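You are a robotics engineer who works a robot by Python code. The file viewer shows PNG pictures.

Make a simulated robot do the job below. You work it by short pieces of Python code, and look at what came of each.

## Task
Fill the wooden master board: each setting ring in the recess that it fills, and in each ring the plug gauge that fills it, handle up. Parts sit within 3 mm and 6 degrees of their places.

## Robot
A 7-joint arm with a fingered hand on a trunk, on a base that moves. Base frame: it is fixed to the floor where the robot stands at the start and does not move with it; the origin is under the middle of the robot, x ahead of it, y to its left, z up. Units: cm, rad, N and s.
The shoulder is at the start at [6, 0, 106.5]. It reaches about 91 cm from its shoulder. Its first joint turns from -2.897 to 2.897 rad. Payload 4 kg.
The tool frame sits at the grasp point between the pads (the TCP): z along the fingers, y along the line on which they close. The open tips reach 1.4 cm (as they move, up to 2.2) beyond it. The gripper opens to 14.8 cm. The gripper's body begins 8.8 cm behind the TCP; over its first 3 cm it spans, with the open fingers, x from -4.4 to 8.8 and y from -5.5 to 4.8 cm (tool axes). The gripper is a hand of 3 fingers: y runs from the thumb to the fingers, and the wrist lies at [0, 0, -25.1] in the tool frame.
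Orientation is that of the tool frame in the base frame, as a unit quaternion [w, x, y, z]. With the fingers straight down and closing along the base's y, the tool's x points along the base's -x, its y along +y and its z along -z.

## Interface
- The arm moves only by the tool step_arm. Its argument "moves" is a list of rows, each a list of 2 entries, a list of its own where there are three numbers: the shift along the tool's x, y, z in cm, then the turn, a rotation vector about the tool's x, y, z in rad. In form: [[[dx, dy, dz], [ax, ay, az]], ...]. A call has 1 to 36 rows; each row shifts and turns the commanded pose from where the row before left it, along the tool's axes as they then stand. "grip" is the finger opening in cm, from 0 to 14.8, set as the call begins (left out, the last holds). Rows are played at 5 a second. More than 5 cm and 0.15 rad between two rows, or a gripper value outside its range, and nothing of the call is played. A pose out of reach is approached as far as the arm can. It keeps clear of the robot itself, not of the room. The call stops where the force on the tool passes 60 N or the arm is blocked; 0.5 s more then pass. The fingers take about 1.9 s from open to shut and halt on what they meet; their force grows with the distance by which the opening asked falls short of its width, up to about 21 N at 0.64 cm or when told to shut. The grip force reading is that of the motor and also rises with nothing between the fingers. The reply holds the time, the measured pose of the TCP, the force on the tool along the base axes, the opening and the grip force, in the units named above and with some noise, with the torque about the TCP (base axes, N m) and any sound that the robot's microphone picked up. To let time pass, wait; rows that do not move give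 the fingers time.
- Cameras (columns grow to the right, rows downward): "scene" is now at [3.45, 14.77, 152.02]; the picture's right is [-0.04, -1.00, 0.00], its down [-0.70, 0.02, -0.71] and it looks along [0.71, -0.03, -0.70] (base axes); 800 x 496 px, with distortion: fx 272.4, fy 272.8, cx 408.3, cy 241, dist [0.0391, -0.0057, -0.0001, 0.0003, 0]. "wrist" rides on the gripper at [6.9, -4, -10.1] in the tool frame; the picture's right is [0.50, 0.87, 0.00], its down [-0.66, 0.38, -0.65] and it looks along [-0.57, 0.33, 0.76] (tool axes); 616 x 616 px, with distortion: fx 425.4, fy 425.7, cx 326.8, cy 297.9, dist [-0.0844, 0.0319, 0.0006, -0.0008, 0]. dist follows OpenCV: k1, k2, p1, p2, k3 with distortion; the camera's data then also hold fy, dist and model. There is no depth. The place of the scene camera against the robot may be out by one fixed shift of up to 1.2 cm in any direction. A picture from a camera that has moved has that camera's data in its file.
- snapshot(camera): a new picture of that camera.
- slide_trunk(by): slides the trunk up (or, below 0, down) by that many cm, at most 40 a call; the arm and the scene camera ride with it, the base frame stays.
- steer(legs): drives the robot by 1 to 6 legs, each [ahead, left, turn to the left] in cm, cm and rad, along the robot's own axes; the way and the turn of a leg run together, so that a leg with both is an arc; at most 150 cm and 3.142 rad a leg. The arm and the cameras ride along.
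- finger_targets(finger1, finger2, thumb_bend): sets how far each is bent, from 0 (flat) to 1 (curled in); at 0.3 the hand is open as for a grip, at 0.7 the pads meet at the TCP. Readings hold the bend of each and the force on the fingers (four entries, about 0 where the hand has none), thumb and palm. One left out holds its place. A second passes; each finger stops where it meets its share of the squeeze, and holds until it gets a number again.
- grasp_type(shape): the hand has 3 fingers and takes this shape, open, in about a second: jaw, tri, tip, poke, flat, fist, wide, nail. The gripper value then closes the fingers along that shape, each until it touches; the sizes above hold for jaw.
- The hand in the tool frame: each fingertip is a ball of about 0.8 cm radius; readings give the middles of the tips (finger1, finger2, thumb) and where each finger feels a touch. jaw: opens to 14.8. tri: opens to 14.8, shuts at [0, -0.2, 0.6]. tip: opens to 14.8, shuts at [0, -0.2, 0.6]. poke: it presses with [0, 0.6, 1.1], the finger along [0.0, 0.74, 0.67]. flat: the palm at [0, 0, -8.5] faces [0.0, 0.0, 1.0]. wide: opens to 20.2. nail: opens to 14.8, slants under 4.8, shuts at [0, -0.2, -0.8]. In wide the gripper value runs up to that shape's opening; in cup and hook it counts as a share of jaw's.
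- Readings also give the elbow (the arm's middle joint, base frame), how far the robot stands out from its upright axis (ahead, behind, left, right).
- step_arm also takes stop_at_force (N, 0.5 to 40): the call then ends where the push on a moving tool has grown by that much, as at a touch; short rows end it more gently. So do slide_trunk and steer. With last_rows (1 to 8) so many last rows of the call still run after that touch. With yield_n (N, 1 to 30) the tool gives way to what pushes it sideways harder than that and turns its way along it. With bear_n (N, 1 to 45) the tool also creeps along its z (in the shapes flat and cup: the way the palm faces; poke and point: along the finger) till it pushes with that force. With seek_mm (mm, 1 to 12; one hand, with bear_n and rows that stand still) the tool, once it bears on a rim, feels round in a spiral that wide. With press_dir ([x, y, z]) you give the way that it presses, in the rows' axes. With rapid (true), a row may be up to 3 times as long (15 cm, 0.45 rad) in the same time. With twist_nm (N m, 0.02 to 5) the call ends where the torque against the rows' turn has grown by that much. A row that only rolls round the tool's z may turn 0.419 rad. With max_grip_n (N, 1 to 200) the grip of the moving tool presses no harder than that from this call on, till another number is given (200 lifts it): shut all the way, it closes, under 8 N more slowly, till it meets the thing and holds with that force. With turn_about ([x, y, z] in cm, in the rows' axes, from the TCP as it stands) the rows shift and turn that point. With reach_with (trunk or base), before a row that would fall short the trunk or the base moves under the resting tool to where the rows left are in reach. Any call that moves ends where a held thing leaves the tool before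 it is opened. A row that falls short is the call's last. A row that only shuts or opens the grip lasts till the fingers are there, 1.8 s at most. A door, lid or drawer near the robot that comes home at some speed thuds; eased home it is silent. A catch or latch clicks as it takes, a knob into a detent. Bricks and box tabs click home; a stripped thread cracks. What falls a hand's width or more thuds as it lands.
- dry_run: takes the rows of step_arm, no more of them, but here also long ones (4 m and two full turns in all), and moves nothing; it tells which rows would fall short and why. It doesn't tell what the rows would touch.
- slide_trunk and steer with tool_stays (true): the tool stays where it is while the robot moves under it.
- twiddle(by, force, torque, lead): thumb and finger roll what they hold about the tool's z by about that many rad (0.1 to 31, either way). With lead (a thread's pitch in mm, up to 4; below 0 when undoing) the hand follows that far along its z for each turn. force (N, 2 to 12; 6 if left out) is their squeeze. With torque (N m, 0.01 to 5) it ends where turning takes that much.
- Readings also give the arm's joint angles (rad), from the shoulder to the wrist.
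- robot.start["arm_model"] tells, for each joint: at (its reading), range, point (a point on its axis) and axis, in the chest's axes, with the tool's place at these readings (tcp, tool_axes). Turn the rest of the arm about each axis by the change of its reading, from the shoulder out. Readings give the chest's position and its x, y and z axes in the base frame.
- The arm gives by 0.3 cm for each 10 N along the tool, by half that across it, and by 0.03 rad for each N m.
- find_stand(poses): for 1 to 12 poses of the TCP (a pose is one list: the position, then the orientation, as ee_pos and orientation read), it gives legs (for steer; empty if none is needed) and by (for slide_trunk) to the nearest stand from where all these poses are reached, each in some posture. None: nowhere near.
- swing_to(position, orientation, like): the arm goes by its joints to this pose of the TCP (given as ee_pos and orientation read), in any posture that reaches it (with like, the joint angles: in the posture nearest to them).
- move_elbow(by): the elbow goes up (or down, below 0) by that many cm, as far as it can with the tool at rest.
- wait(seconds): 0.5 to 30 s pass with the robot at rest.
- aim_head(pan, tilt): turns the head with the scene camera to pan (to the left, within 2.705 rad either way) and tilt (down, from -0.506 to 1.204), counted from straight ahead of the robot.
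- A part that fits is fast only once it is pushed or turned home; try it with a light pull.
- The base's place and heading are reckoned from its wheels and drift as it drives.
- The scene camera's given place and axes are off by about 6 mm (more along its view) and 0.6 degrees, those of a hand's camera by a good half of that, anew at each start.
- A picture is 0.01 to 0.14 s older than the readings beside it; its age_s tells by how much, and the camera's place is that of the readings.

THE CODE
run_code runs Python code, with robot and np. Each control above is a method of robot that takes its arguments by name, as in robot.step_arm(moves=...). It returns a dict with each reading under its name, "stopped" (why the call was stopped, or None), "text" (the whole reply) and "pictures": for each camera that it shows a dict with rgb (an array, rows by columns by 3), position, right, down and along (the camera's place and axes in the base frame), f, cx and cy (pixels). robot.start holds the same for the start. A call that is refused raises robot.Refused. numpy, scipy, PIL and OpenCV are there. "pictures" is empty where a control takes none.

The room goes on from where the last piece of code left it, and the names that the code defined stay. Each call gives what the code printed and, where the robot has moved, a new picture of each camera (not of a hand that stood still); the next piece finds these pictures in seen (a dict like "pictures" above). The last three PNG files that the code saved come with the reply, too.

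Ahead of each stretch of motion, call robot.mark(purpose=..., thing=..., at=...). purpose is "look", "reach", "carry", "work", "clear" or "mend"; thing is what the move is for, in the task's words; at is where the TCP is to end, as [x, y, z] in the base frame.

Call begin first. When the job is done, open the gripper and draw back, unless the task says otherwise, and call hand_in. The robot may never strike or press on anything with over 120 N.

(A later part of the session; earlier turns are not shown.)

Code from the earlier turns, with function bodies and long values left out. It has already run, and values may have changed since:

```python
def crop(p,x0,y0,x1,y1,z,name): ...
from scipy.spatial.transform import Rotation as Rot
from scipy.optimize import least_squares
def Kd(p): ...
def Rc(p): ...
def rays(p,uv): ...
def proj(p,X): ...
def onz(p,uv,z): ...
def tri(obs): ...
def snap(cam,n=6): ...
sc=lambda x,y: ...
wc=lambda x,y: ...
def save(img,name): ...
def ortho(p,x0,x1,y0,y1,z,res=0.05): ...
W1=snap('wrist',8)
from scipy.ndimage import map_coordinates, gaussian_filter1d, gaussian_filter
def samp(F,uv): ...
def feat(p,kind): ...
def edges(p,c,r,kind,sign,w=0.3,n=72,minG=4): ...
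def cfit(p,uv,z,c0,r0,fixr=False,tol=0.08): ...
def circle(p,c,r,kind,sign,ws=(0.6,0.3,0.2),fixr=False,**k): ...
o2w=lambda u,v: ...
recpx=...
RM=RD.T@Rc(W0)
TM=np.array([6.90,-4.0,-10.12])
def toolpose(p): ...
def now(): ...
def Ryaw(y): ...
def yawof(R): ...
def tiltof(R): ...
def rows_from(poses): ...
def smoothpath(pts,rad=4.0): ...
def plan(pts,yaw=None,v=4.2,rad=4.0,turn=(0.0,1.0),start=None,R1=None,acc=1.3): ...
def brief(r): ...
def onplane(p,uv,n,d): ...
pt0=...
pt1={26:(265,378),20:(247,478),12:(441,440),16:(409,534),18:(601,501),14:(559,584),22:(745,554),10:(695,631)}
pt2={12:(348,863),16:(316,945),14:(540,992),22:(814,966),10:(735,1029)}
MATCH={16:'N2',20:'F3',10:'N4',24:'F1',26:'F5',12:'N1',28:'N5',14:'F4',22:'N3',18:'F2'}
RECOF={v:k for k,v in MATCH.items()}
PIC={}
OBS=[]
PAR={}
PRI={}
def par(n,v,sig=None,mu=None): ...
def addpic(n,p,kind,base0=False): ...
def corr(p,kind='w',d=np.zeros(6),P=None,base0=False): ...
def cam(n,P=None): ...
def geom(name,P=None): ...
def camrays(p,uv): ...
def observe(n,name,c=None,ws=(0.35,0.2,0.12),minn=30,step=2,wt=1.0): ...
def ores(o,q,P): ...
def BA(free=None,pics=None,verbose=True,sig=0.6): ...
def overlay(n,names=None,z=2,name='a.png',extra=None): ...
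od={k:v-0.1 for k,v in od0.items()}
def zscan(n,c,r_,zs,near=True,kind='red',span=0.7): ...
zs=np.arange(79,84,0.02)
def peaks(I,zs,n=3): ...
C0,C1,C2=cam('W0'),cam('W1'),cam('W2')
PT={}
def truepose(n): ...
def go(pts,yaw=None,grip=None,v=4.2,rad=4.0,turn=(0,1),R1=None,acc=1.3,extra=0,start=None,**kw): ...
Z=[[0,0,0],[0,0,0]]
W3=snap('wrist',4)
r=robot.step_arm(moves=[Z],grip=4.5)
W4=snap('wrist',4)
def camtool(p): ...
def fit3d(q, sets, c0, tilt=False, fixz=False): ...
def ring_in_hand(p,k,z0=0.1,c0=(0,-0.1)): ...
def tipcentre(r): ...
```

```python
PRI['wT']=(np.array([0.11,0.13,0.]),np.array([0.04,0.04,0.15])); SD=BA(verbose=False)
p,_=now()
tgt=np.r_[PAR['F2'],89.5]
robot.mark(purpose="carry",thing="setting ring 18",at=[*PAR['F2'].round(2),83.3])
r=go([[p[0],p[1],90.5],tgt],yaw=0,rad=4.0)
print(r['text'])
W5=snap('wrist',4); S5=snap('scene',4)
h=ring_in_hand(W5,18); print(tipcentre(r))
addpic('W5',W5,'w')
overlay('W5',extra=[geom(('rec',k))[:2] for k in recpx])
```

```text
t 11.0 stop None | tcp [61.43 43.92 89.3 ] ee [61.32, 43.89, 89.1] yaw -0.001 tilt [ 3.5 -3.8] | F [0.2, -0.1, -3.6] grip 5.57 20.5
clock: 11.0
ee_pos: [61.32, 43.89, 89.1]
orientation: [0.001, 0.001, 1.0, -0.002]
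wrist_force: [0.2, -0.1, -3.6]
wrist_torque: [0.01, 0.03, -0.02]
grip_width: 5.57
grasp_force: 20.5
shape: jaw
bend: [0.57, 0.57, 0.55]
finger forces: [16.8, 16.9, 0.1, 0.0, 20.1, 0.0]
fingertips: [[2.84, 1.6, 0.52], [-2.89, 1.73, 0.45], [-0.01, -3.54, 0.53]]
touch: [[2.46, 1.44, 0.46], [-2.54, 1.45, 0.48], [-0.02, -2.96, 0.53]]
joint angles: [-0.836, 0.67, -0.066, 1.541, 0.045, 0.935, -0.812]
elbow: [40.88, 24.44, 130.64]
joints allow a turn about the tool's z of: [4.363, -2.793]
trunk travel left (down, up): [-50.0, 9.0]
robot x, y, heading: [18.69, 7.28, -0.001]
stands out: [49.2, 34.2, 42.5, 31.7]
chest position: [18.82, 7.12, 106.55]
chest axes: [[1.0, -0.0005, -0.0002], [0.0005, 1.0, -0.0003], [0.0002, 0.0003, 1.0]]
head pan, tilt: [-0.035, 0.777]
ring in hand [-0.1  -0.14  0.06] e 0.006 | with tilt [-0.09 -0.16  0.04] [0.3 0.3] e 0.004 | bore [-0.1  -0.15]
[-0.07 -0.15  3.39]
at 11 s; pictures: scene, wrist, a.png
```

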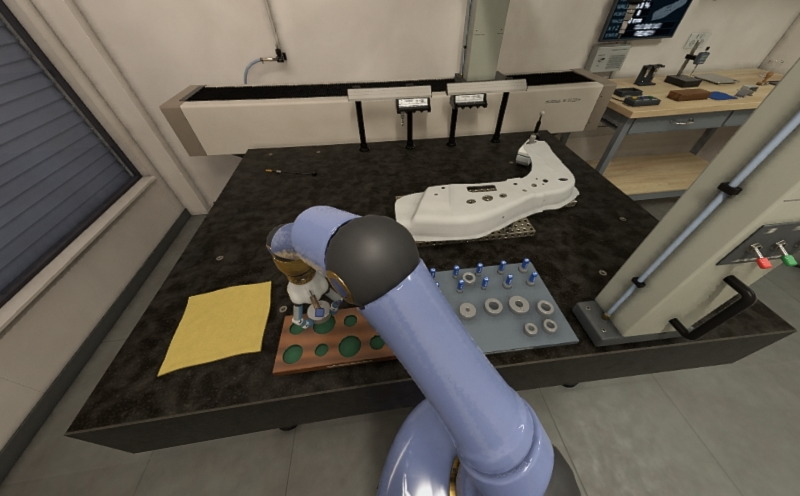

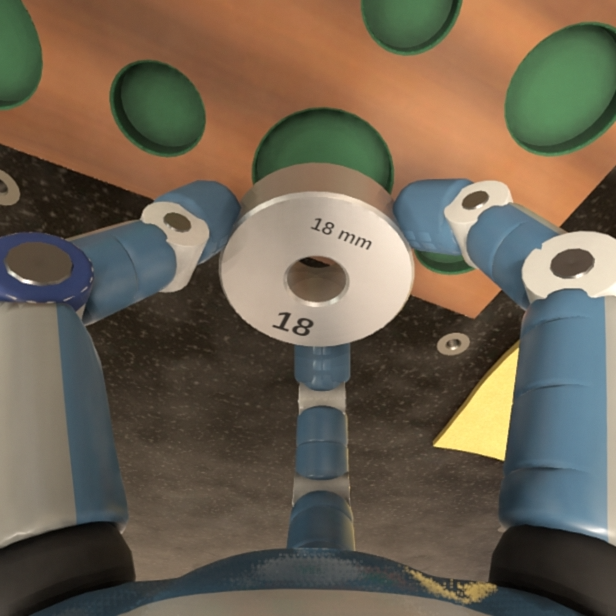

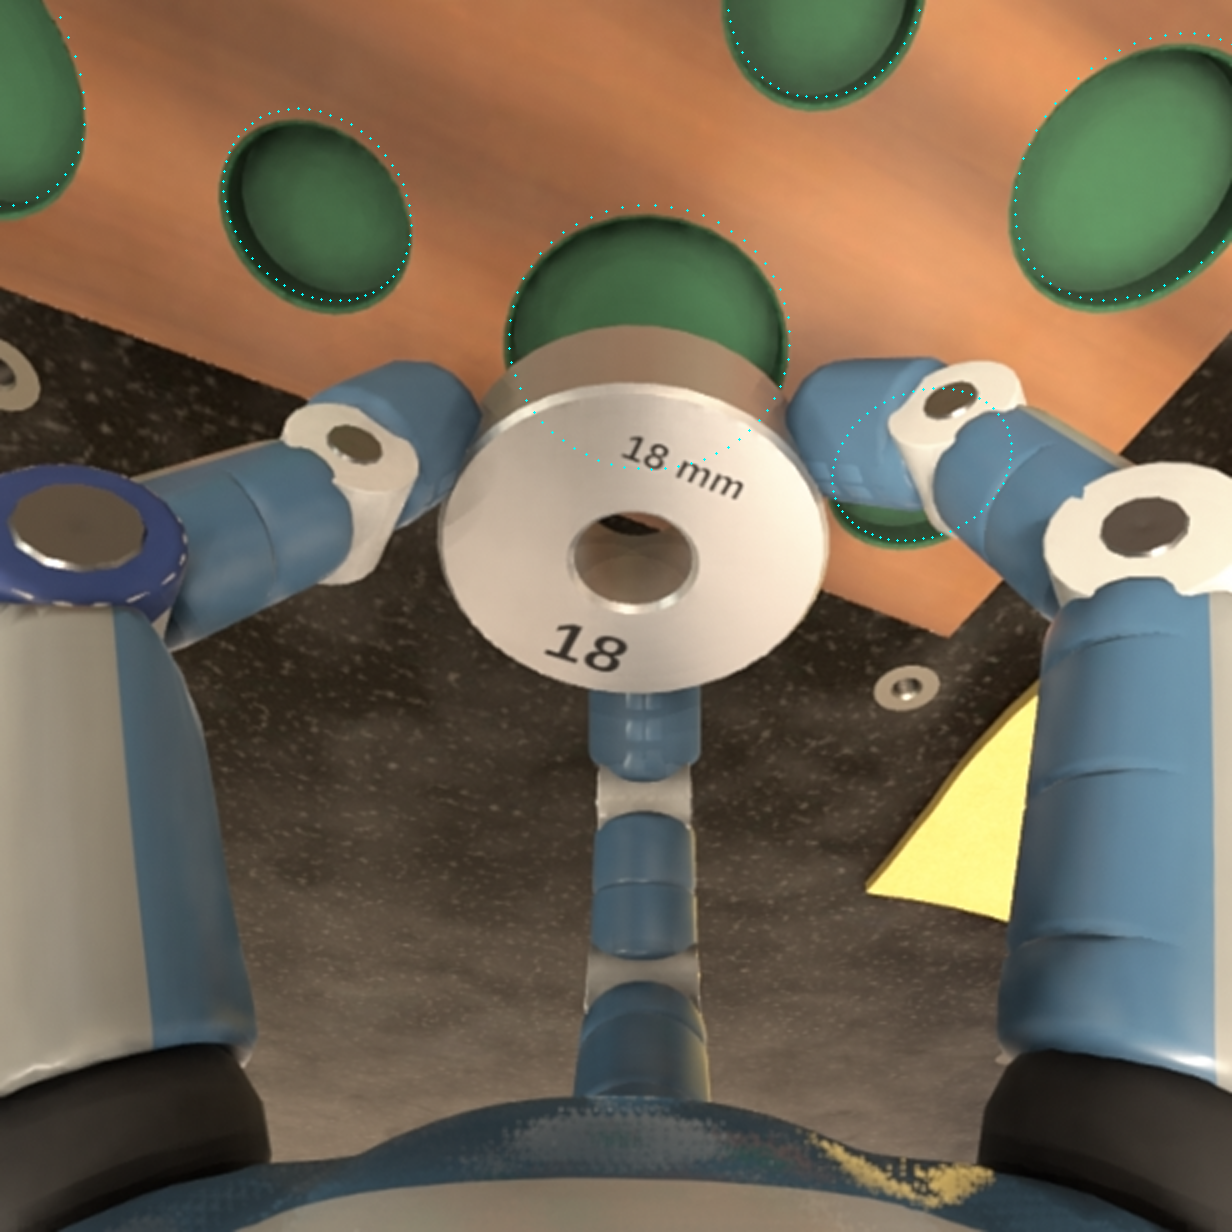

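```python
_edges=edges
def rec_edges(q,c,r_,w):
    uv=_edges(q,c,r_,'wood',1,w,n=96)
    if len(uv)==0: return uv
    X=onz(q,uv,c[2]); d=X-c; d/=np.linalg.norm(d,axis=1)[:,None]
    s=max(0.12,3*np.linalg.norm(c-q['position'])/q['f'])
    im=np.asarray(q['rgb'],np.float32)
    A=np.stack([samp(im[...,i],proj(q,X-d*s)) for i in range(3)],1); B=np.stack([samp(im[...,i],proj(q,X+d*s)) for i in range(3)],1)
    ok=(A[:,1]>A[:,0]*1.1)&(A[:,1]>A[:,2]*1.1)&(B[:,0]>B[:,1]*1.2)&(B[:,1]>B[:,2]*1.08)
    return uv[ok]
def obs_rec(n,k,ws=(0.5,0.15),minn=10):
    q=cam(n); c,r_,_=geom(('rec',k)); c=c.copy()
    if (c-q['position'])@q['along']<5: return
    for w in ws:
        uv=rec_edges(q,c,r_,w)
        if len(uv)<minn: return
        v,ok,e=cfit(q,uv,c[2],c,r_,fixr=True); c[:2]=v[:2]
    if ok.sum()<minn: return
    OBS[:]=[o for o in OBS if not(o['n']==n and o['name']==('rec',k))]
    uv=uv[ok][::2]; OBS.append(dict(n=n,name=('rec',k),uv=uv,rc=camrays(q,uv),s=np.linalg.norm(c-q['position'])/q['f']))
    return c,int(ok.sum()),e
def addpic(n,p,kind,base0=False):
    PIC[n]=dict(p=p,kind=kind,base0=base0)
    par('d'+n,np.zeros(6),[0.14]*3+[0.002]*3 if kind=='w' else [0.05]*3+[0.001]*3)
for n in PIC:
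    if PIC[n]['kind']=='w': PRI['d'+n]=(np.zeros(6),np.array([0.14]*3+[0.002]*3))
for k in recpx: print(k,obs_rec('W5',k))
SD=BA()
for k in recpx: print(k,PAR[k])
print(truepose('W5'))
overlay('W5',extra=[geom(('rec',k))[:2] for k in ['F2']])
crop(W5,480,0,616,170,7,'b.png')
```

```text
F1 (array([61.02, 51.16, 81.94]), 27, np.float64(0.006597358139308123))
F2 (array([61.55, 43.9 , 81.94]), 52, np.float64(0.033910060868866915))
F3 (array([62.27, 36.76, 81.94]), 64, np.float64(0.04040292441697347))
F4 (array([62.96, 29.54, 81.94]), 28, np.float64(0.009184307726332119))
F5 None
N1 (array([53.6 , 50.46, 81.94]), 57, np.float64(0.036256905635839706))
N2 (array([54.26, 43.31, 81.94]), 49, np.float64(0.028157693326309473))
N3 None
N4 None
N5 None
S0 rms 0.16 664 [-0.01 -0.    0.  ] [ 0.17  0.14 -0.27]
S1 rms 0.14 697 [ 0.01  0.   -0.01] [-0.15 -0.16  0.24]
W0 rms 0.13 900 [0.12 0.05 0.27] [ 1.5  -1.81  0.06]
W1 rms 0.21 664 [ 0.09  0.   -0.04] [-1.01  1.14 -1.06]
W2 rms 0.31 479 [-0.01  0.06 -0.  ] [0.2  0.38 1.11]
W3 rms 0.79 327 [-0.07 -0.02  0.  ] [ 0.05 -0.33  0.12]
W4 rms 0.64 208 [-0.06 -0.01 -0.03] [ 0.15  0.39 -0.46]
W5 rms 0.22 140 [-0.04 -0.07 -0.19] [-0.79  0.1  -0.01]
wT [0.108, 0.131, -0.01] +- [0.04, 0.04, 0.147]
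wR [0.0008, -0.003, 0.0044] +- [0.0012, 0.0023, 0.0025]
sT [-0.786, -0.194, -0.354] +- [0.219, 0.236, 0.238]
sR [0.0076, 0.0034, 0.0085] +- [0.0029, 0.0032, 0.0025]
base0 [0.3404, 0.1911, -0.0009] +- [0.1065, 0.1374, 0.0014]
zr [83.266] +- [0.162]
zb [81.976] +- [0.165]
dod [-0.098] +- [0.007]
did [-0.023] +- [0.006]
cl [0.133] +- [0.012]
F1 [60.88 50.93]
F2 [61.49 43.79]
F3 [62.13 36.67]
F4 [62.79 29.51]
F5 [63.44 22.35]
N1 [53.55 50.29]
N2 [54.19 43.17]
N3 [54.78 36.02]
N4 [55.43 28.9 ]
N5 [56.06 21.73]
(array([61.39, 43.85, 89.11]), array([[-1.,  0.,  0.],
       [ 0.,  1., -0.],
       [-0., -0., -1.]]))
at 11 s; pictures: a.png, b.png
```

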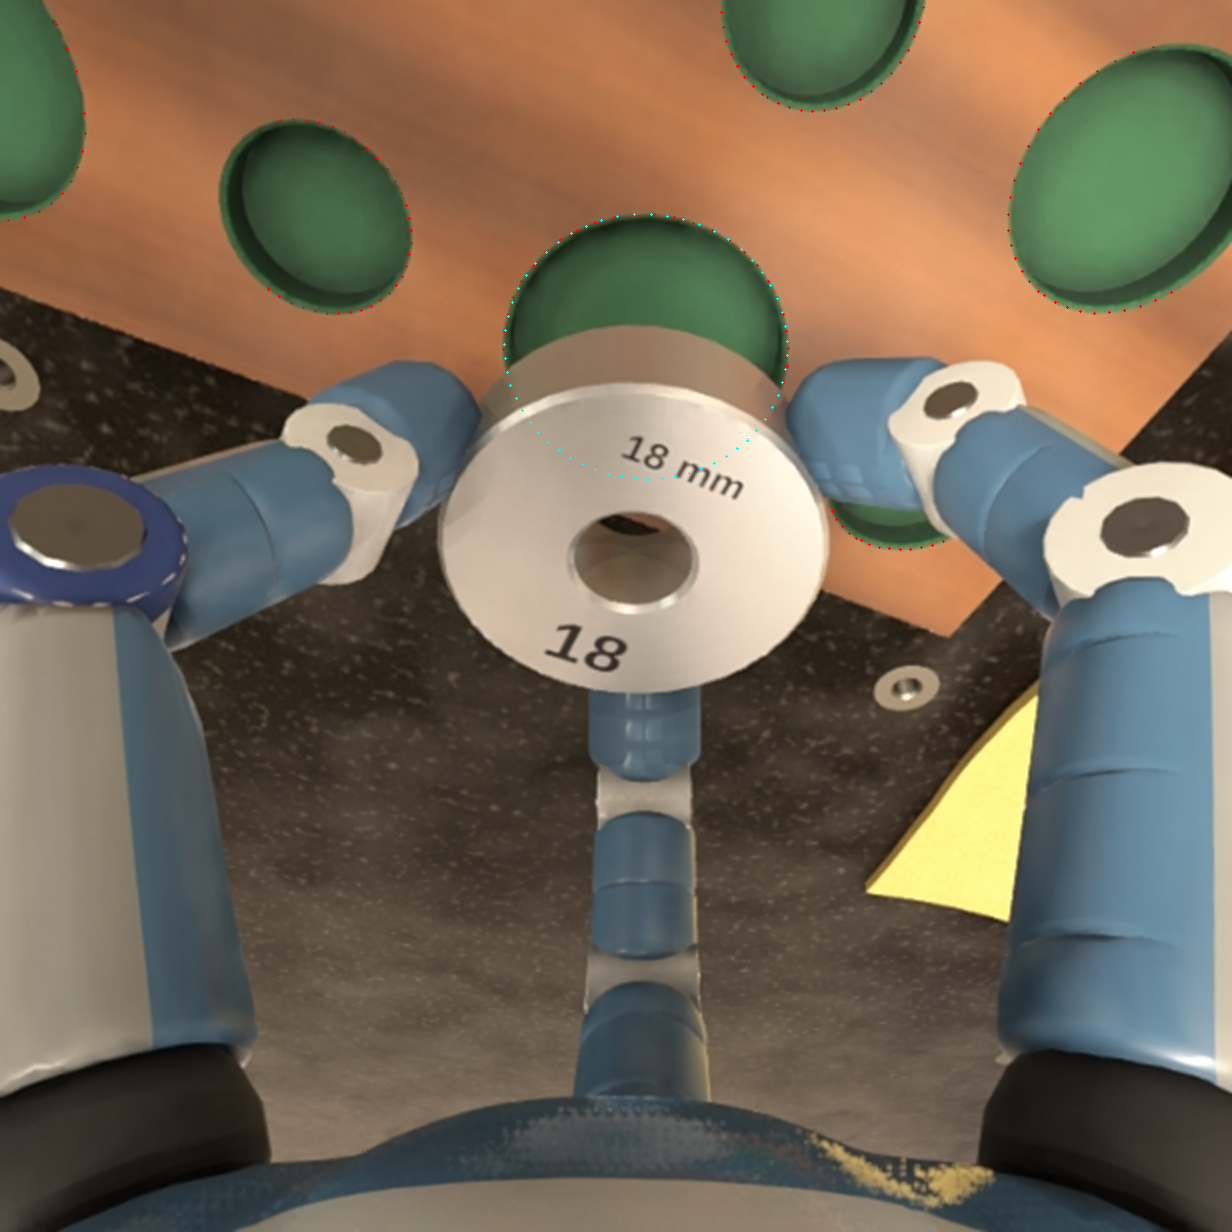

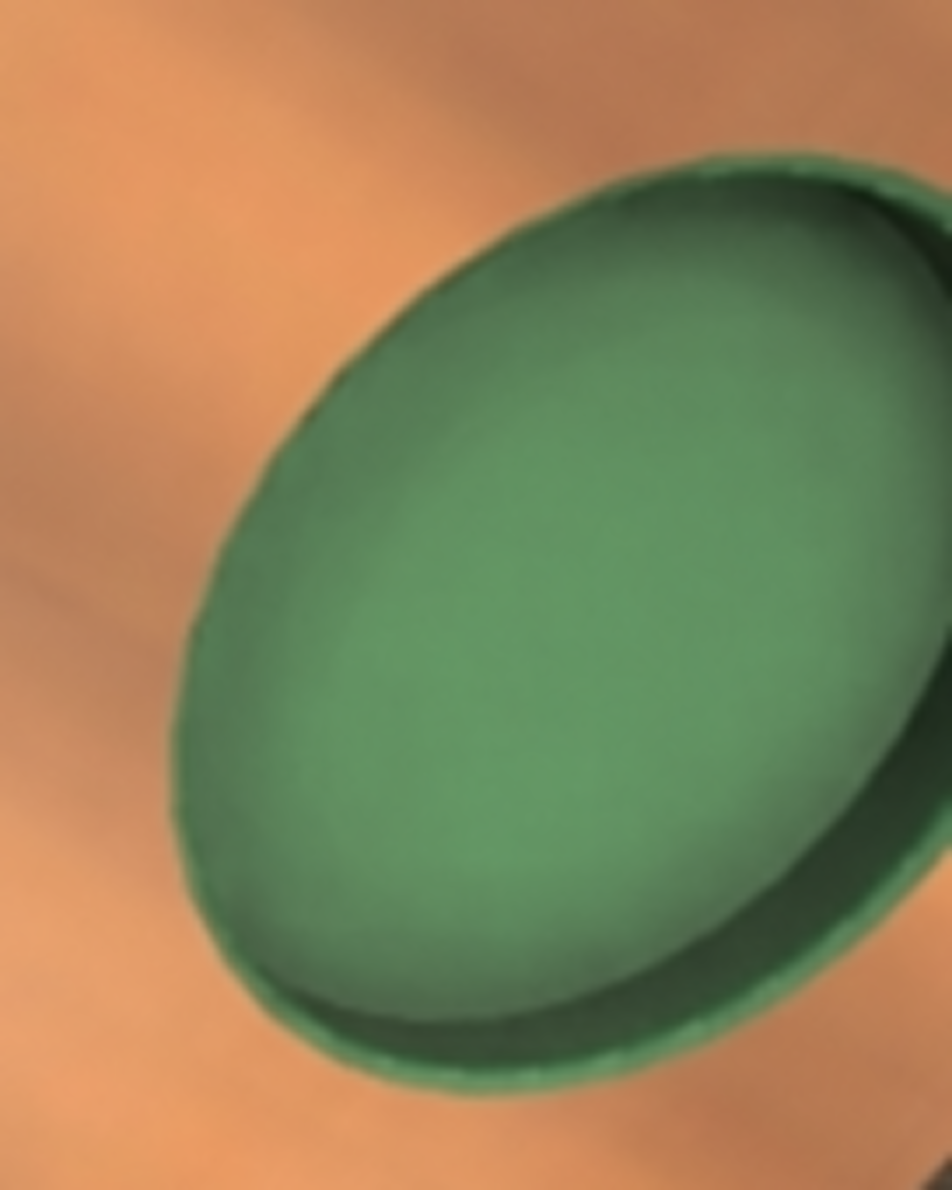

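```python
def locate(n,p,recs=(),rings=(),seated=(),verbose=True):
    addpic(n,p,'w')
    for it in range(2):
        for k in recs: obs_rec(n,k,ws=(0.5,0.15) if it==0 else (0.15,))
        for k in rings: observe(n,('ro',k),ws=(0.35,0.2,0.12) if it==0 else (0.12,))
        for k in seated: observe(n,('so',k),ws=(0.35,0.2,0.12) if it==0 else (0.12,))
        if not any(o['n']==n for o in OBS): print('no landmarks'); break
        SD=BA(free=['d'+n],pics=[n],verbose=verbose and it==1)
    if verbose: print('  used',[(o['name'][0]+str(o['name'][1]),len(o['uv'])) for o in OBS if o['n']==n],'true',truepose(n)[0])
    return truepose(n)
h=ring_in_hand(W5,18)
hb=h+[0,0,1.9]
tgt=np.r_[PAR['F2'],PAR['zb']+0.5]-Ryaw(0)@hb; print(tgt)
r=go([tgt],yaw=0,start=truepose('W5'),v=2.0)
W6=snap('wrist',4); h=ring_in_hand(W6,18)
p,R=locate('W6',W6,recs=list(recpx))
print('bottom',p+R@(h+[0,0,1.9]),PAR['F2'],PAR['zb'],tiltof(R)*1000)
overlay('W6',extra=[geom(('rec',k))[:2] for k in ['F2']])
```

```text
ring in hand [-0.11 -0.16  0.05] e 0.006 | with tilt [-0.1  -0.17  0.03] [0.3 0.3] e 0.004 | bore [-0.11 -0.17]
[61.38 43.94 84.43]
t 12.2 stop None | tcp [61.49 43.96 84.32] ee [61.32, 44.03, 84.38] yaw -0.002 tilt [-0.4 -1.4] | F [-0.4, -0.5, -4.2] grip 5.57 20.6
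ring in hand [-0.13 -0.15  0.07] e 0.007 | with tilt [-0.16 -0.12  0.13] [-0.5 -0.1] e 0.008 | bore [-0.13 -0.17]
W6 rms 0.45 137 [-0.14 -0.07  0.02] [ 4.7  -1.93  2.28]
  used [('recF1', 28), ('recF2', 12), ('recF3', 43), ('recN1', 21), ('recN2', 28), ('recN3', 5)] true [61.35 43.89 84.34]
bottom [61.48 43.74 82.37] [61.49 43.79] [81.98] [1.5  3.31]
at 12 s; pictures: scene, wrist, a.png
```

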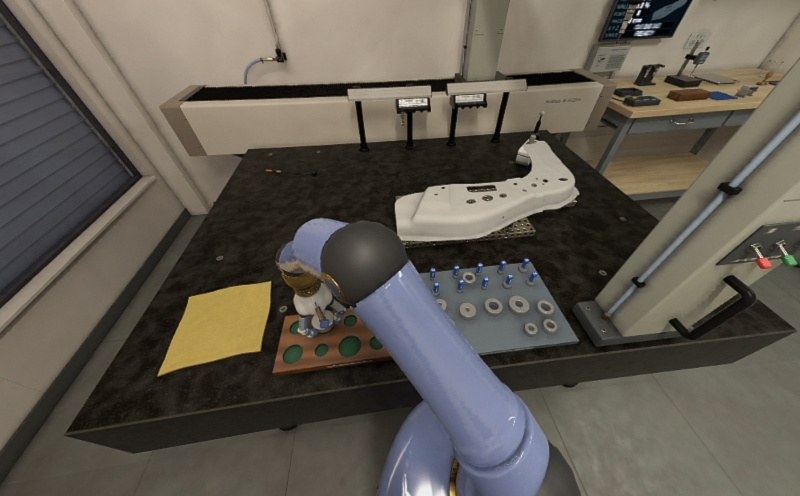

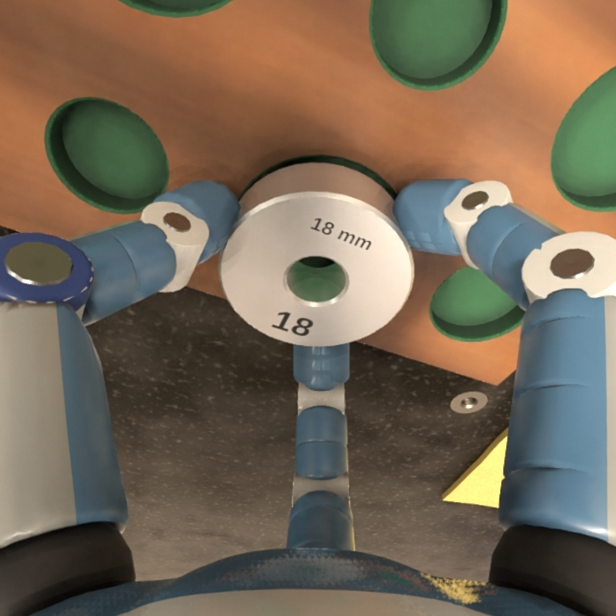

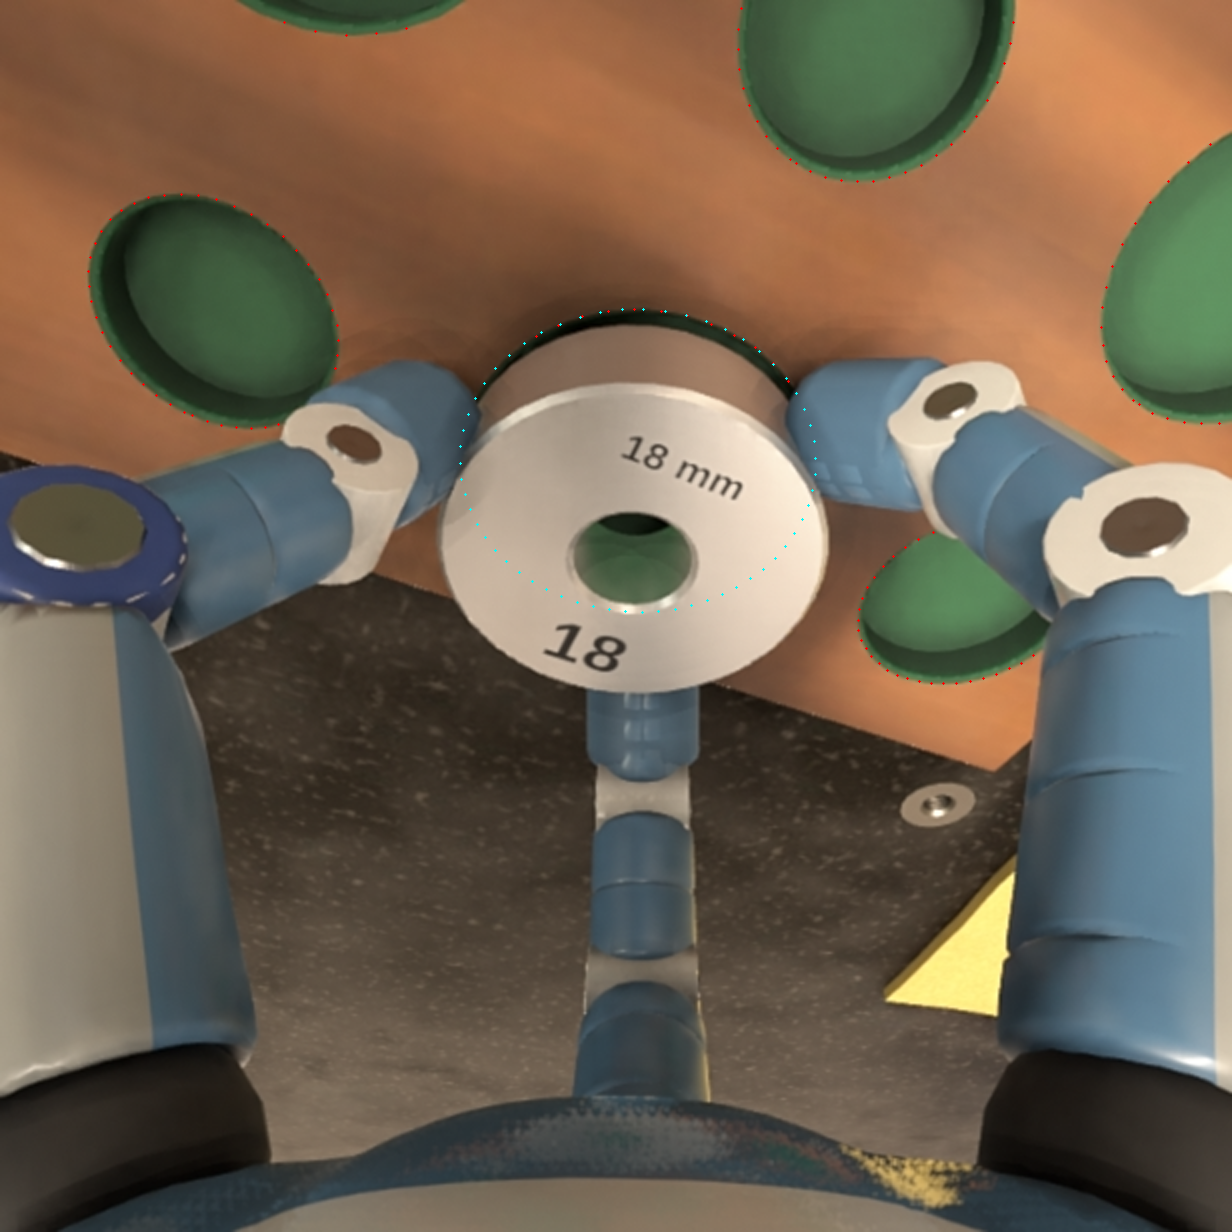

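```python
def sink(dxy,dz,step=0.25,force=5,R=None):
    R=now()[1] if R is None else R
    n=max(2,int(np.ceil(dz/step))); rows=[]
    for i in range(n):
        d=np.array([*(np.array(dxy) if i==0 else (0,0)),-dz/n]); rows.append([(R.T@d).tolist(),[0,0,0]])
    r=robot.step_arm(moves=rows,stop_at_force=force); brief(r); return r
r=sink([0.01,0.04],1.5,R=R,force=5); print(r['text'])
W7=snap('wrist',4); h=ring_in_hand(W7,18)
p,R=locate('W7',W7,recs=list(recpx))
print('bottom',p+R@(h+[0,0,1.9]),PAR['F2'],PAR['zb'],tiltof(R)*1000)
```

```text
t 13.9 stop stopped in row 6: the force on the tool changed by as much as was asked; the commanded pose now lies on the row's line, as far along as the tool got | tcp [61.49 44.03 83.66] ee [61.33, 44.06, 83.58] yaw -0.001 tilt [1.5 2.3] | F [0.0, -0.1, -1.0] grip 5.57 21.0
clock: 13.9
ee_pos: [61.33, 44.06, 83.58]
orientation: [0.0, 0.001, 1.0, 0.001]
wrist_force: [0.0, -0.1, -1.0]
wrist_torque: [0.06, 0.01, 0.0]
grip_width: 5.57
grasp_force: 21.0
shape: jaw
bend: [0.57, 0.57, 0.55]
finger forces: [17.2, 18.2, 0.1, 0.1, 21.3, 0.0]
fingertips: [[2.84, 1.6, 0.52], [-2.88, 1.56, 0.48], [-0.01, -3.54, 0.53]]
touch: [[2.5, 1.42, 0.54], [-2.6, 1.31, 0.51], [-0.02, -3.05, 0.5]]
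joint angles: [-0.822, 0.764, -0.047, 1.562, 0.047, 0.815, -0.815]
elbow: [42.53, 25.98, 128.11]
joints allow a turn about the tool's z of: [4.538, -2.967]
trunk travel left (down, up): [-50.0, 9.0]
robot x, y, heading: [18.69, 7.28, -0.001]
stands out: [49.3, 34.2, 42.6, 31.7]
chest position: [18.82, 7.11, 106.54]
chest axes: [[1.0, -0.0005, -0.0002], [0.0005, 1.0, -0.0003], [0.0002, 0.0003, 1.0]]
head pan, tilt: [-0.035, 0.777]
stopped in row 6: the force on the tool changed by as much as was asked; the commanded pose now lies on the row's line, as far along as the tool got
ring in hand [-0.14 -0.15  0.07] e 0.006 | with tilt [-0.17 -0.12  0.13] [-0.5  0. ] e 0.008 | bore [-0.14 -0.17]
W7 rms 0.43 113 [-0.03 -0.04 -0.11] [ 4.08 -0.53  2.27]
  used [('recF1', 28), ('recF3', 40), ('recN1', 18), ('recN2', 27)] true [61.46 43.99 83.55]
bottom [61.6  43.86 81.57] [61.49 43.79] [81.98] [2.04 6.4 ]
at 14 s; pictures: scene, wrist
```

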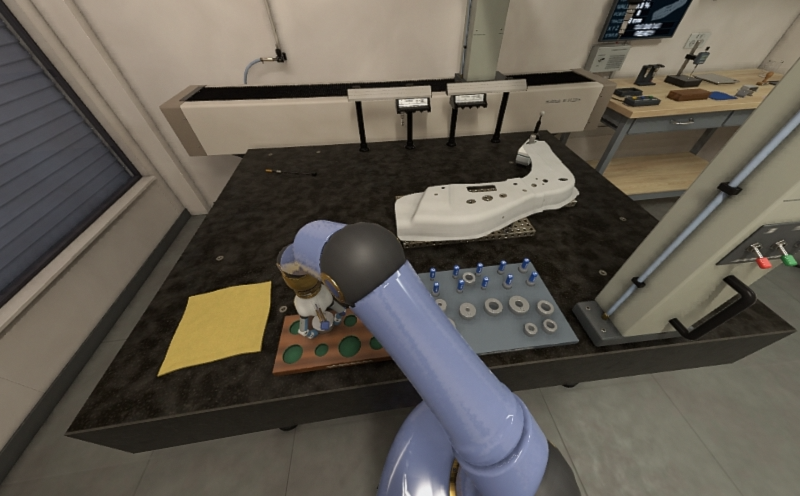

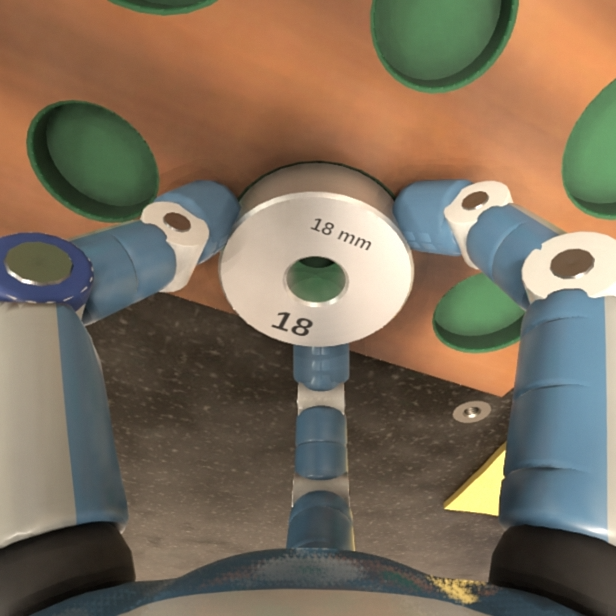

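```python
SD=BA()
for n,W in (('W5',W5),('W6',W6),('W7',W7)):
    p,R=truepose(n); h=ring_in_hand(W,18); print(n,p,'bottom',p+R@(h+[0,0,1.9]),PAR['F2'],PAR['zb'],tiltof(R)*1000)
crop(W7,140,130,480,280,4,'a.png'); crop(W6,140,130,480,280,4,'b.png')
```

```text
S0 rms 0.19 664 [-0.01 -0.    0.  ] [ 0.23  0.18 -0.24]
S1 rms 0.16 697 [ 0.01  0.   -0.  ] [-0.21 -0.2   0.21]
W0 rms 0.14 900 [0.12 0.03 0.28] [ 0.82 -1.5   0.07]
W1 rms 0.20 664 [ 0.07 -0.04 -0.01] [-1.25  1.   -1.23]
W2 rms 0.31 479 [-0.01  0.05  0.01] [-0.8   0.88  0.99]
W3 rms 0.80 327 [-0.06 -0.03  0.01] [-1.01  0.31  0.09]
W4 rms 0.66 208 [-0.05 -0.01 -0.03] [-0.64  0.94 -0.27]
W5 rms 0.12 140 [ 0.02 -0.   -0.19] [-1.28 -0.01 -0.87]
W6 rms 0.17 137 [-0.07 -0.01  0.03] [ 2.64 -1.39  0.88]
W7 rms 0.18 113 [ 0.02  0.02 -0.1 ] [ 1.71 -0.45  0.12]
wT [0.108, 0.131, -0.006] +- [0.04, 0.04, 0.147]
wR [-0.001, -0.0023, 0.0052] +- [0.0011, 0.0017, 0.0019]
sT [-0.812, -0.143, -0.248] +- [0.207, 0.222, 0.226]
sR [0.0078, 0.0035, 0.0095] +- [0.0028, 0.0028, 0.0019]
base0 [0.3175, 0.1687, -0.0008] +- [0.1054, 0.1321, 0.0014]
zr [83.286] +- [0.158]
zb [81.997] +- [0.16]
dod [-0.095] +- [0.007]
did [-0.022] +- [0.006]
cl [0.16] +- [0.009]
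ring in hand [-0.12 -0.14  0.04] e 0.006 | with tilt [-0.11 -0.16  0.02] [0.3 0.4] e 0.004 | bore [-0.11 -0.16]
W5 [61.45 43.91 89.11] bottom [61.57 43.76 87.18] [61.58 43.88] [82.] [ 3.53 -5.06]
ring in hand [-0.13 -0.14  0.05] e 0.007 | with tilt [-0.17 -0.1   0.12] [-0.6  0. ] e 0.008 | bore [-0.13 -0.16]
W6 [61.41 43.95 84.35] bottom [61.55 43.81 82.4 ] [61.58 43.88] [82.] [0.96 1.25]
ring in hand [-0.15 -0.13  0.06] e 0.006 | with tilt [-0.18 -0.1   0.12] [-0.6  0.1] e 0.008 | bore [-0.15 -0.16]
W7 [61.51 44.05 83.56] bottom [61.66 43.93 81.6 ] [61.58 43.88] [82.] [1.98 4.02]
at 14 s; pictures: a.png, b.png
```

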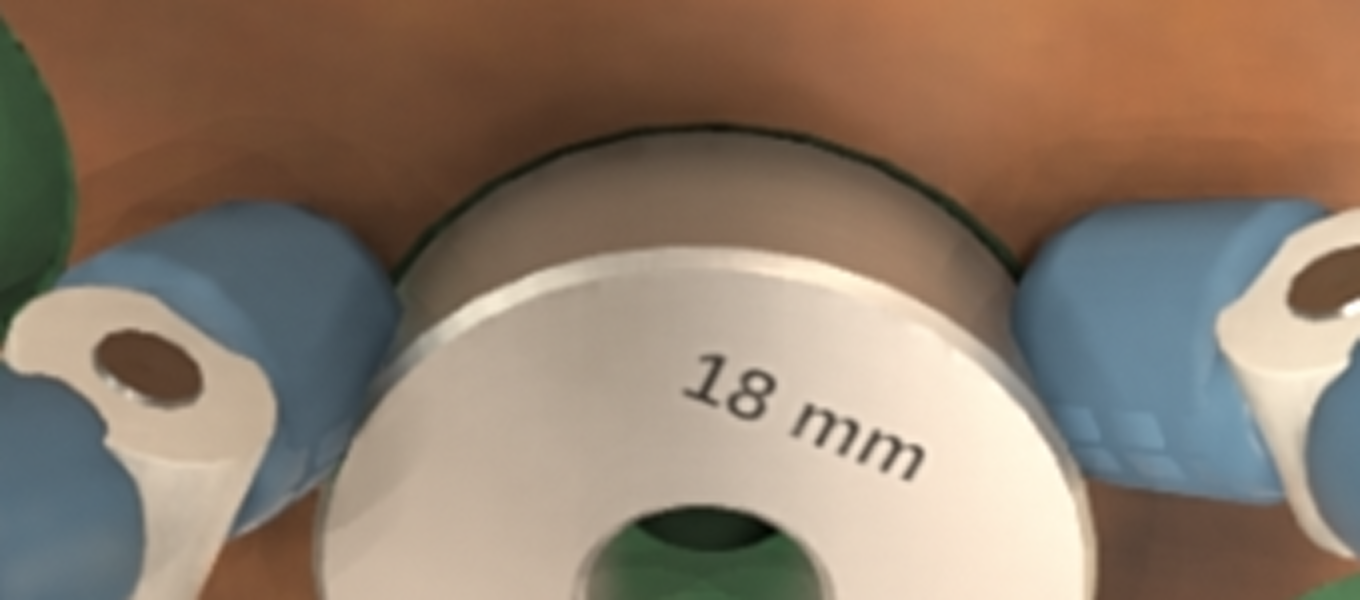

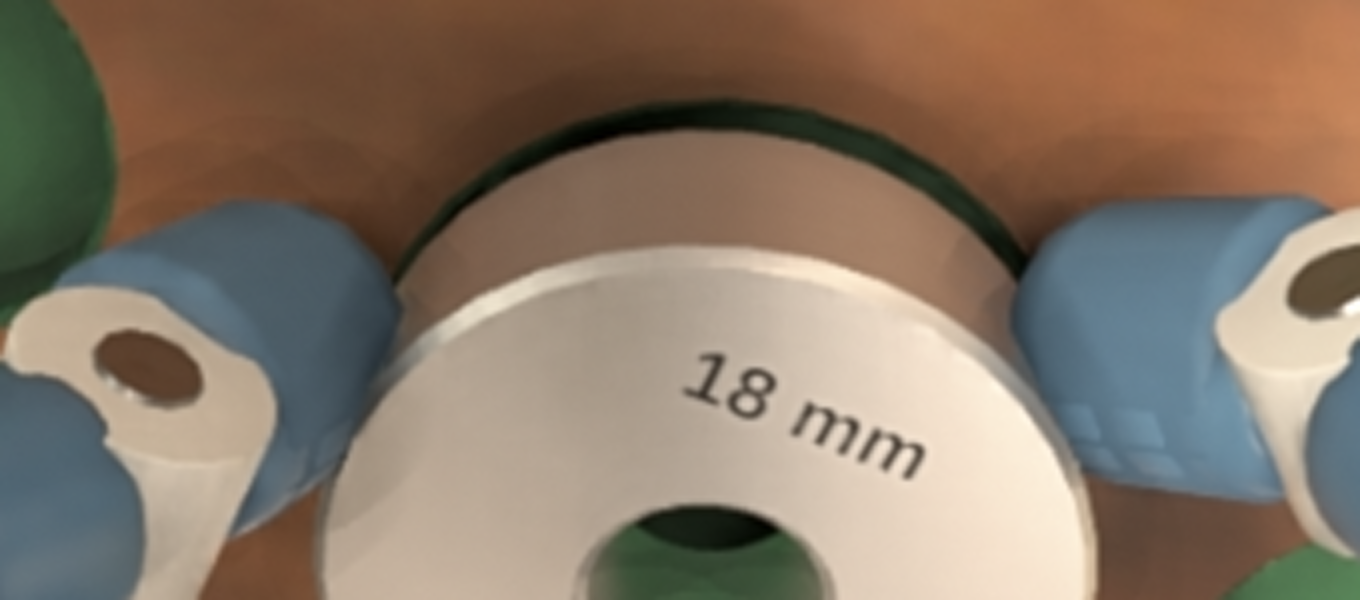

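```python
robot.mark(purpose="clear",thing="setting ring 18",at=[61.5,44.0,88])
r=robot.step_arm(moves=[Z],grip=6.6); brief(r); print(r['fingertips'],r.get('touch'),r['finger forces'],r['text'][-200:])
W8=snap('wrist',4); h=ring_in_hand(W8,18,z0=0.5)
p,R=locate('W8',W8,recs=list(recpx))
print('ring top',p+R@(h-[0,0,0.1]),PAR['F2'],PAR['zb'])
```

```text
t 15.1 stop None | tcp [61.58 44.03 83.63] ee [61.46, 44.0, 83.55] yaw -0.001 tilt [0.5 2.6] | F [0.3, -0.7, 1.7] grip 6.45 0.1
[[3.41, 1.93, 0.42], [-3.37, 1.87, 0.48], [0.03, -4.05, 0.64]] [[3.48, 1.86, 1.56], [-3.26, 2.21, 1.49], None] [0.4, 0.5, 0.0, 0.0, 0.0, 0.0] 69, 7.28, -0.001]
stands out: [49.5, 34.2, 42.6, 31.7]
chest position: [18.8, 7.1, 106.55]
chest axes: [[1.0, -0.0005, 0.0], [0.0005, 1.0, -0.0001], [0.0, 0.0001, 1.0]]
head pan, tilt: [-0.035, 0.777]
ring in hand [-0.12 -0.16  0.72] e 0.009 | with tilt [-0.17 -0.1   0.82] [-1.1 -0.5] e 0.013 | bore [-0.13 -0.16]
W8 rms 0.19 116 [-0.07 -0.04 -0.04] [ 0.86 -1.39  0.23]
  used [('recF1', 31), ('recF3', 35), ('recN1', 18), ('recN2', 27), ('recN3', 5)] true [61.51 43.99 83.6 ]
ring top [61.63 43.83 82.97] [61.58 43.88] [82.]
at 15 s; pictures: scene, wrist
```

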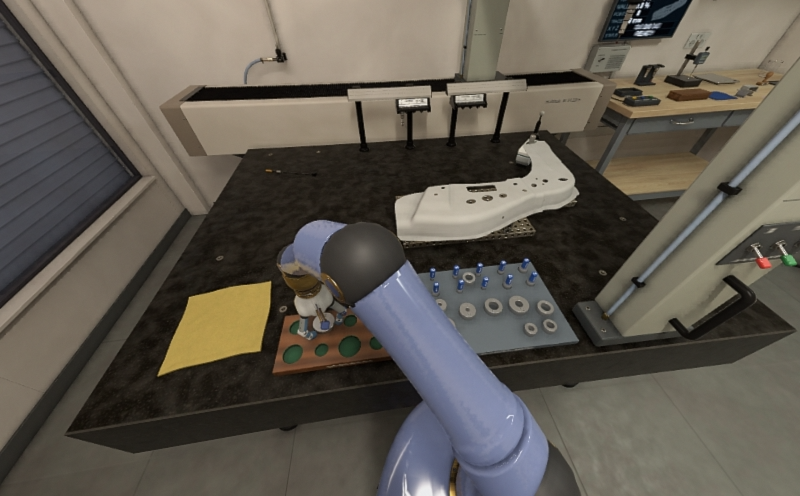

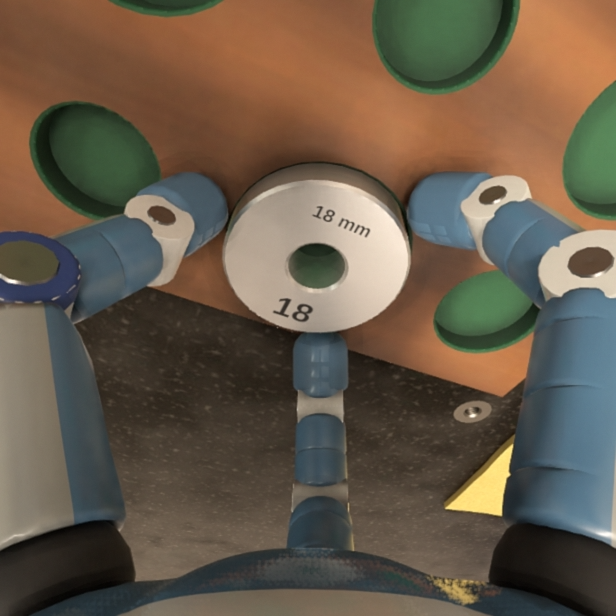

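```python
CT=camtool(W4)
def discs(th,f1):
    P=onplane(CT,np.array(th)/2,np.array([1.,0,0]),1.05); Q=onplane(CT,np.array(f1)/2,np.array([0.5,-0.866,0]),1.05)
    print('thumb',np.c_[-P[:,1],P[:,2]].round(2).tolist(),'f1',np.c_[Q@[0.866,0.5,0],Q[:,2]].round(2).tolist())
discs([(288,415),(22,522)],[(1018,378),(1222,521)]); discs([(355,443),(78,525)],[(955,402),(1149,527)])
C0,C1,C2=cam('W0'),cam('W1'),cam('W2')
for k in range(10,30,2):
    o=[]
    if k in pt0:o.append((C0,wc(*pt0[k])))
    if k in pt1:o.append((C1,np.array(pt1[k])/2-.25))
    if k in pt2:o.append((C2,np.array(pt2[k])/2-.25))
    PT[k]=tri(o)[0] if len(o)>1 else onz(*o[0],86.2)[0]
print(PT)
ringat={k:'tray' for k in od}; ringat[18]='board'; plugat={k:'tray' for k in od}
def obstacles(skip=()):
    O=[]
    for k in od:
        if ('r',k) not in skip:
            if ringat[k]=='tray': O.append((*PAR['r%d'%k],od[k]/2,83.4,'r%d'%k))
            elif ringat[k]=='board': O.append((*PAR[MATCH[k]],od[k]/2,83.0,'r%d'%k))
        if ('p',k) not in skip:
            if plugat[k]=='tray': O+= [(*PT[k][:2],0.8,86.25,'p%d'%k),(*PT[k][:2],k/20,82.6,'p%d'%k)]
            elif plugat[k]=='board': O+= [(*PAR[MATCH[k]],0.8,87.1,'p%d'%k),(*PAR[MATCH[k]],k/20,83.3,'p%d'%k)]
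    return O
def handpts(w):
    rt=w/2+0.75; rd=np.interp(w,[1,5.5,7.3,14.8],[2.6,4.6,5.4,7.8]); zd=np.interp(w,[1,5.5,7.3,14.8],[-1.2,-1.5,-1.6,-1.85]); rm=np.interp(w,[1,5.5,7.3,14.8],[4.7,5.9,6.4,6.6])
    ch=np.array([(rt,0.55),(rd,zd),(rm,-4.5),(4,-9)]); S=np.vstack([np.linspace(ch[i],ch[i+1],6) for i in range(3)])
    return np.vstack([np.c_[S[:,0]*np.cos(a),S[:,0]*np.sin(a),S[:,1]] for a in np.radians([30,150,270])])
def clearance(p,R,w,O,held=None):
    X=p+handpts(w)@R.T; best=(9,'')
    for x,y,r_,zt,nm in O:
        dr=np.hypot(X[:,0]-x,X[:,1]-y)-r_; dz=X[:,2]-zt
        d=np.where((dr>0)&(dz>0),np.hypot(dr,dz),np.maximum(dr,dz)).min()-1.05
        if held is not None:
            dr=np.hypot(p[0]-x,p[1]-y)-r_-held[0]; dz=p[2]-held[1]-zt
            d=min(d,np.hypot(dr,dz) if dr>0 and dz>0 else max(dr,dz))
        if d<best[0]: best=(round(float(d),2),nm)
    return best
def colclear(xy,z,yaw,w,O): return min(clearance(np.r_[xy,z+dz],Ryaw(yaw),w,O) for dz in (0,1,2,3))
save_state=dict(ringat)
for k in (12,16,22,20,14,10,26,28):
    O=obstacles([('r',k)])
    print(k,'pick ',[(y,colclear(PAR['r%d'%k],83.45,np.radians(y),od[k]+1.1,O)[0]) for y in range(-60,61,10)])
    print(k,'place',[(y,colclear(PAR[MATCH[k]],83.6,np.radians(y),od[k]+0.7,O)[0]) for y in range(-60,61,10)])
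    ringat[k]='board'
ringat=save_state
```

```text
thumb [[5.14, -1.76], [6.41, -4.65]] f1 [[5.55, -1.37], [6.2, -4.58]]
thumb [[4.37, -1.74], [6.06, -4.46]] f1 [[4.83, -1.27], [5.71, -4.33]]
{10: array([76.12, 12.1 , 86.04]), 12: array([71.74, -3.63, 86.25]), 14: array([76.73,  4.47, 86.08]), 16: array([77.49, -3.1 , 86.03]), 18: array([71.08,  3.94, 86.32]), 20: array([ 77.88, -10.72,  86.28]), 22: array([70.55, 11.58, 86.11]), 24: array([ 73.1 , -18.78,  86.2 ]), 26: array([ 72.52, -11.2 ,  86.22]), 28: array([ 78.55, -18.33,  86.2 ])}
12 pick  [(-60, 1.1), (-50, 1.28), (-40, 0.86), (-30, 0.64), (-20, 0.65), (-10, 0.55), (0, 0.26), (10, 0.19), (20, 0.36), (30, 0.75), (40, 0.84), (50, 0.84), (60, 1.1)]
12 place [(-60, 2.47), (-50, 2.75), (-40, 3.18), (-30, 3.73), (-20, 4.35), (-10, 4.99), (0, 4.44), (10, 3.82), (20, 3.26), (30, 2.8), (40, 2.5), (50, 2.39), (60, 2.47)]
16 pick  [(-60, 1.35), (-50, 0.88), (-40, 0.54), (-30, 0.36), (-20, 0.2), (-10, -0.24), (0, -0.51), (10, -0.57), (20, -0.41), (30, -0.05), (40, 0.43), (50, 0.99), (60, 1.35)]
16 place [(-60, 0.8), (-50, 0.8), (-40, 0.58), (-30, 0.44), (-20, 0.45), (-10, 0.59), (0, 0.86), (10, 1.25), (20, 1.71), (30, 1.64), (40, 1.24), (50, 0.95), (60, 0.8)]
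22 pick  [(-60, -0.47), (-50, -0.39), (-40, -0.02), (-30, 0.18), (-20, -0.25), (-10, -0.39), (0, -0.23), (10, 0.22), (20, 0.86), (30, 0.84), (40, 0.2), (50, -0.27), (60, -0.47)]
22 place [(-60, 0.52), (-50, 0.52), (-40, 0.78), (-30, 1.26), (-20, 1.87), (-10, 2.55), (0, 2.42), (10, 2.12), (20, 2.03), (30, 1.86), (40, 1.25), (50, 0.78), (60, 0.52)]
20 pick  [(-60, -0.56), (-50, -0.8), (-40, -0.9), (-30, -0.76), (-20, -0.51), (-10, -0.04), (0, 0.53), (10, 1.12), (20, 1.59), (30, 1.04), (40, 0.45), (50, -0.11), (60, -0.56)]
20 place [(-60, 0.17), (-50, 0.18), (-40, 0.33), (-30, 0.61), (-20, 1.01), (-10, 1.47), (0, 1.31), (10, 0.9), (20, 0.61), (30, 0.46), (40, 0.46), (50, 0.32), (60, 0.17)]
14 pick  [(-60, 1.22), (-50, 0.54), (-40, -0.01), (-30, -0.33), (-20, -0.34), (-10, -0.04), (0, 0.5), (10, 1.18), (20, 1.92), (30, 2.65), (40, 2.69), (50, 1.96), (60, 1.22)]
14 place [(-60, 0.52), (-50, 0.52), (-40, 0.76), (-30, 1.2), (-20, 1.78), (-10, 2.31), (0, 2.4), (10, 2.7), (20, 2.45), (30, 1.8), (40, 1.22), (50, 0.77), (60, 0.52)]
10 pick  [(-60, 1.18), (-50, 0.55), (-40, -0.29), (-30, -1.12), (-20, -1.18), (-10, -0.68), (0, 0.18), (10, 0.95), (20, 1.48), (30, 2.03), (40, 1.93), (50, 1.73), (60, 1.18)]
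10 place [(-60, 0.19), (-50, 0.19), (-40, 0.36), (-30, 0.51), (-20, 0.51), (-10, 0.68), (0, 0.99), (10, 1.43), (20, 1.57), (30, 1.07), (40, 0.65), (50, 0.35), (60, 0.19)]
26 pick  [(-60, 4.08), (-50, 3.31), (-40, 2.75), (-30, 2.51), (-20, 2.64), (-10, 3.11), (0, 3.83), (10, 4.63), (20, 4.78), (30, 5.24), (40, 5.83), (50, 4.97), (60, 4.08)]
26 place [(-60, 0.11), (-50, 0.11), (-40, 0.29), (-30, 0.64), (-20, 1.12), (-10, 1.67), (0, 2.26), (10, 2.28), (20, 1.69), (30, 1.13), (40, 0.66), (50, 0.3), (60, 0.11)]
28 pick  [(-60, 2.6), (-50, 1.66), (-40, 0.82), (-30, 0.25), (-20, 0.18), (-10, 0.67), (0, 1.47), (10, 2.39), (20, 3.19), (30, 3.34), (40, 3.29), (50, 3.08), (60, 2.6)]
28 place [(-60, 0.52), (-50, 0.52), (-40, 0.65), (-30, 0.44), (-20, 0.45), (-10, 0.67), (0, 1.08), (10, 1.62), (20, 2.23), (30, 1.72), (40, 1.17), (50, 0.75), (60, 0.52)]
at 15 s; pictures: none, as the robot has not moved
```

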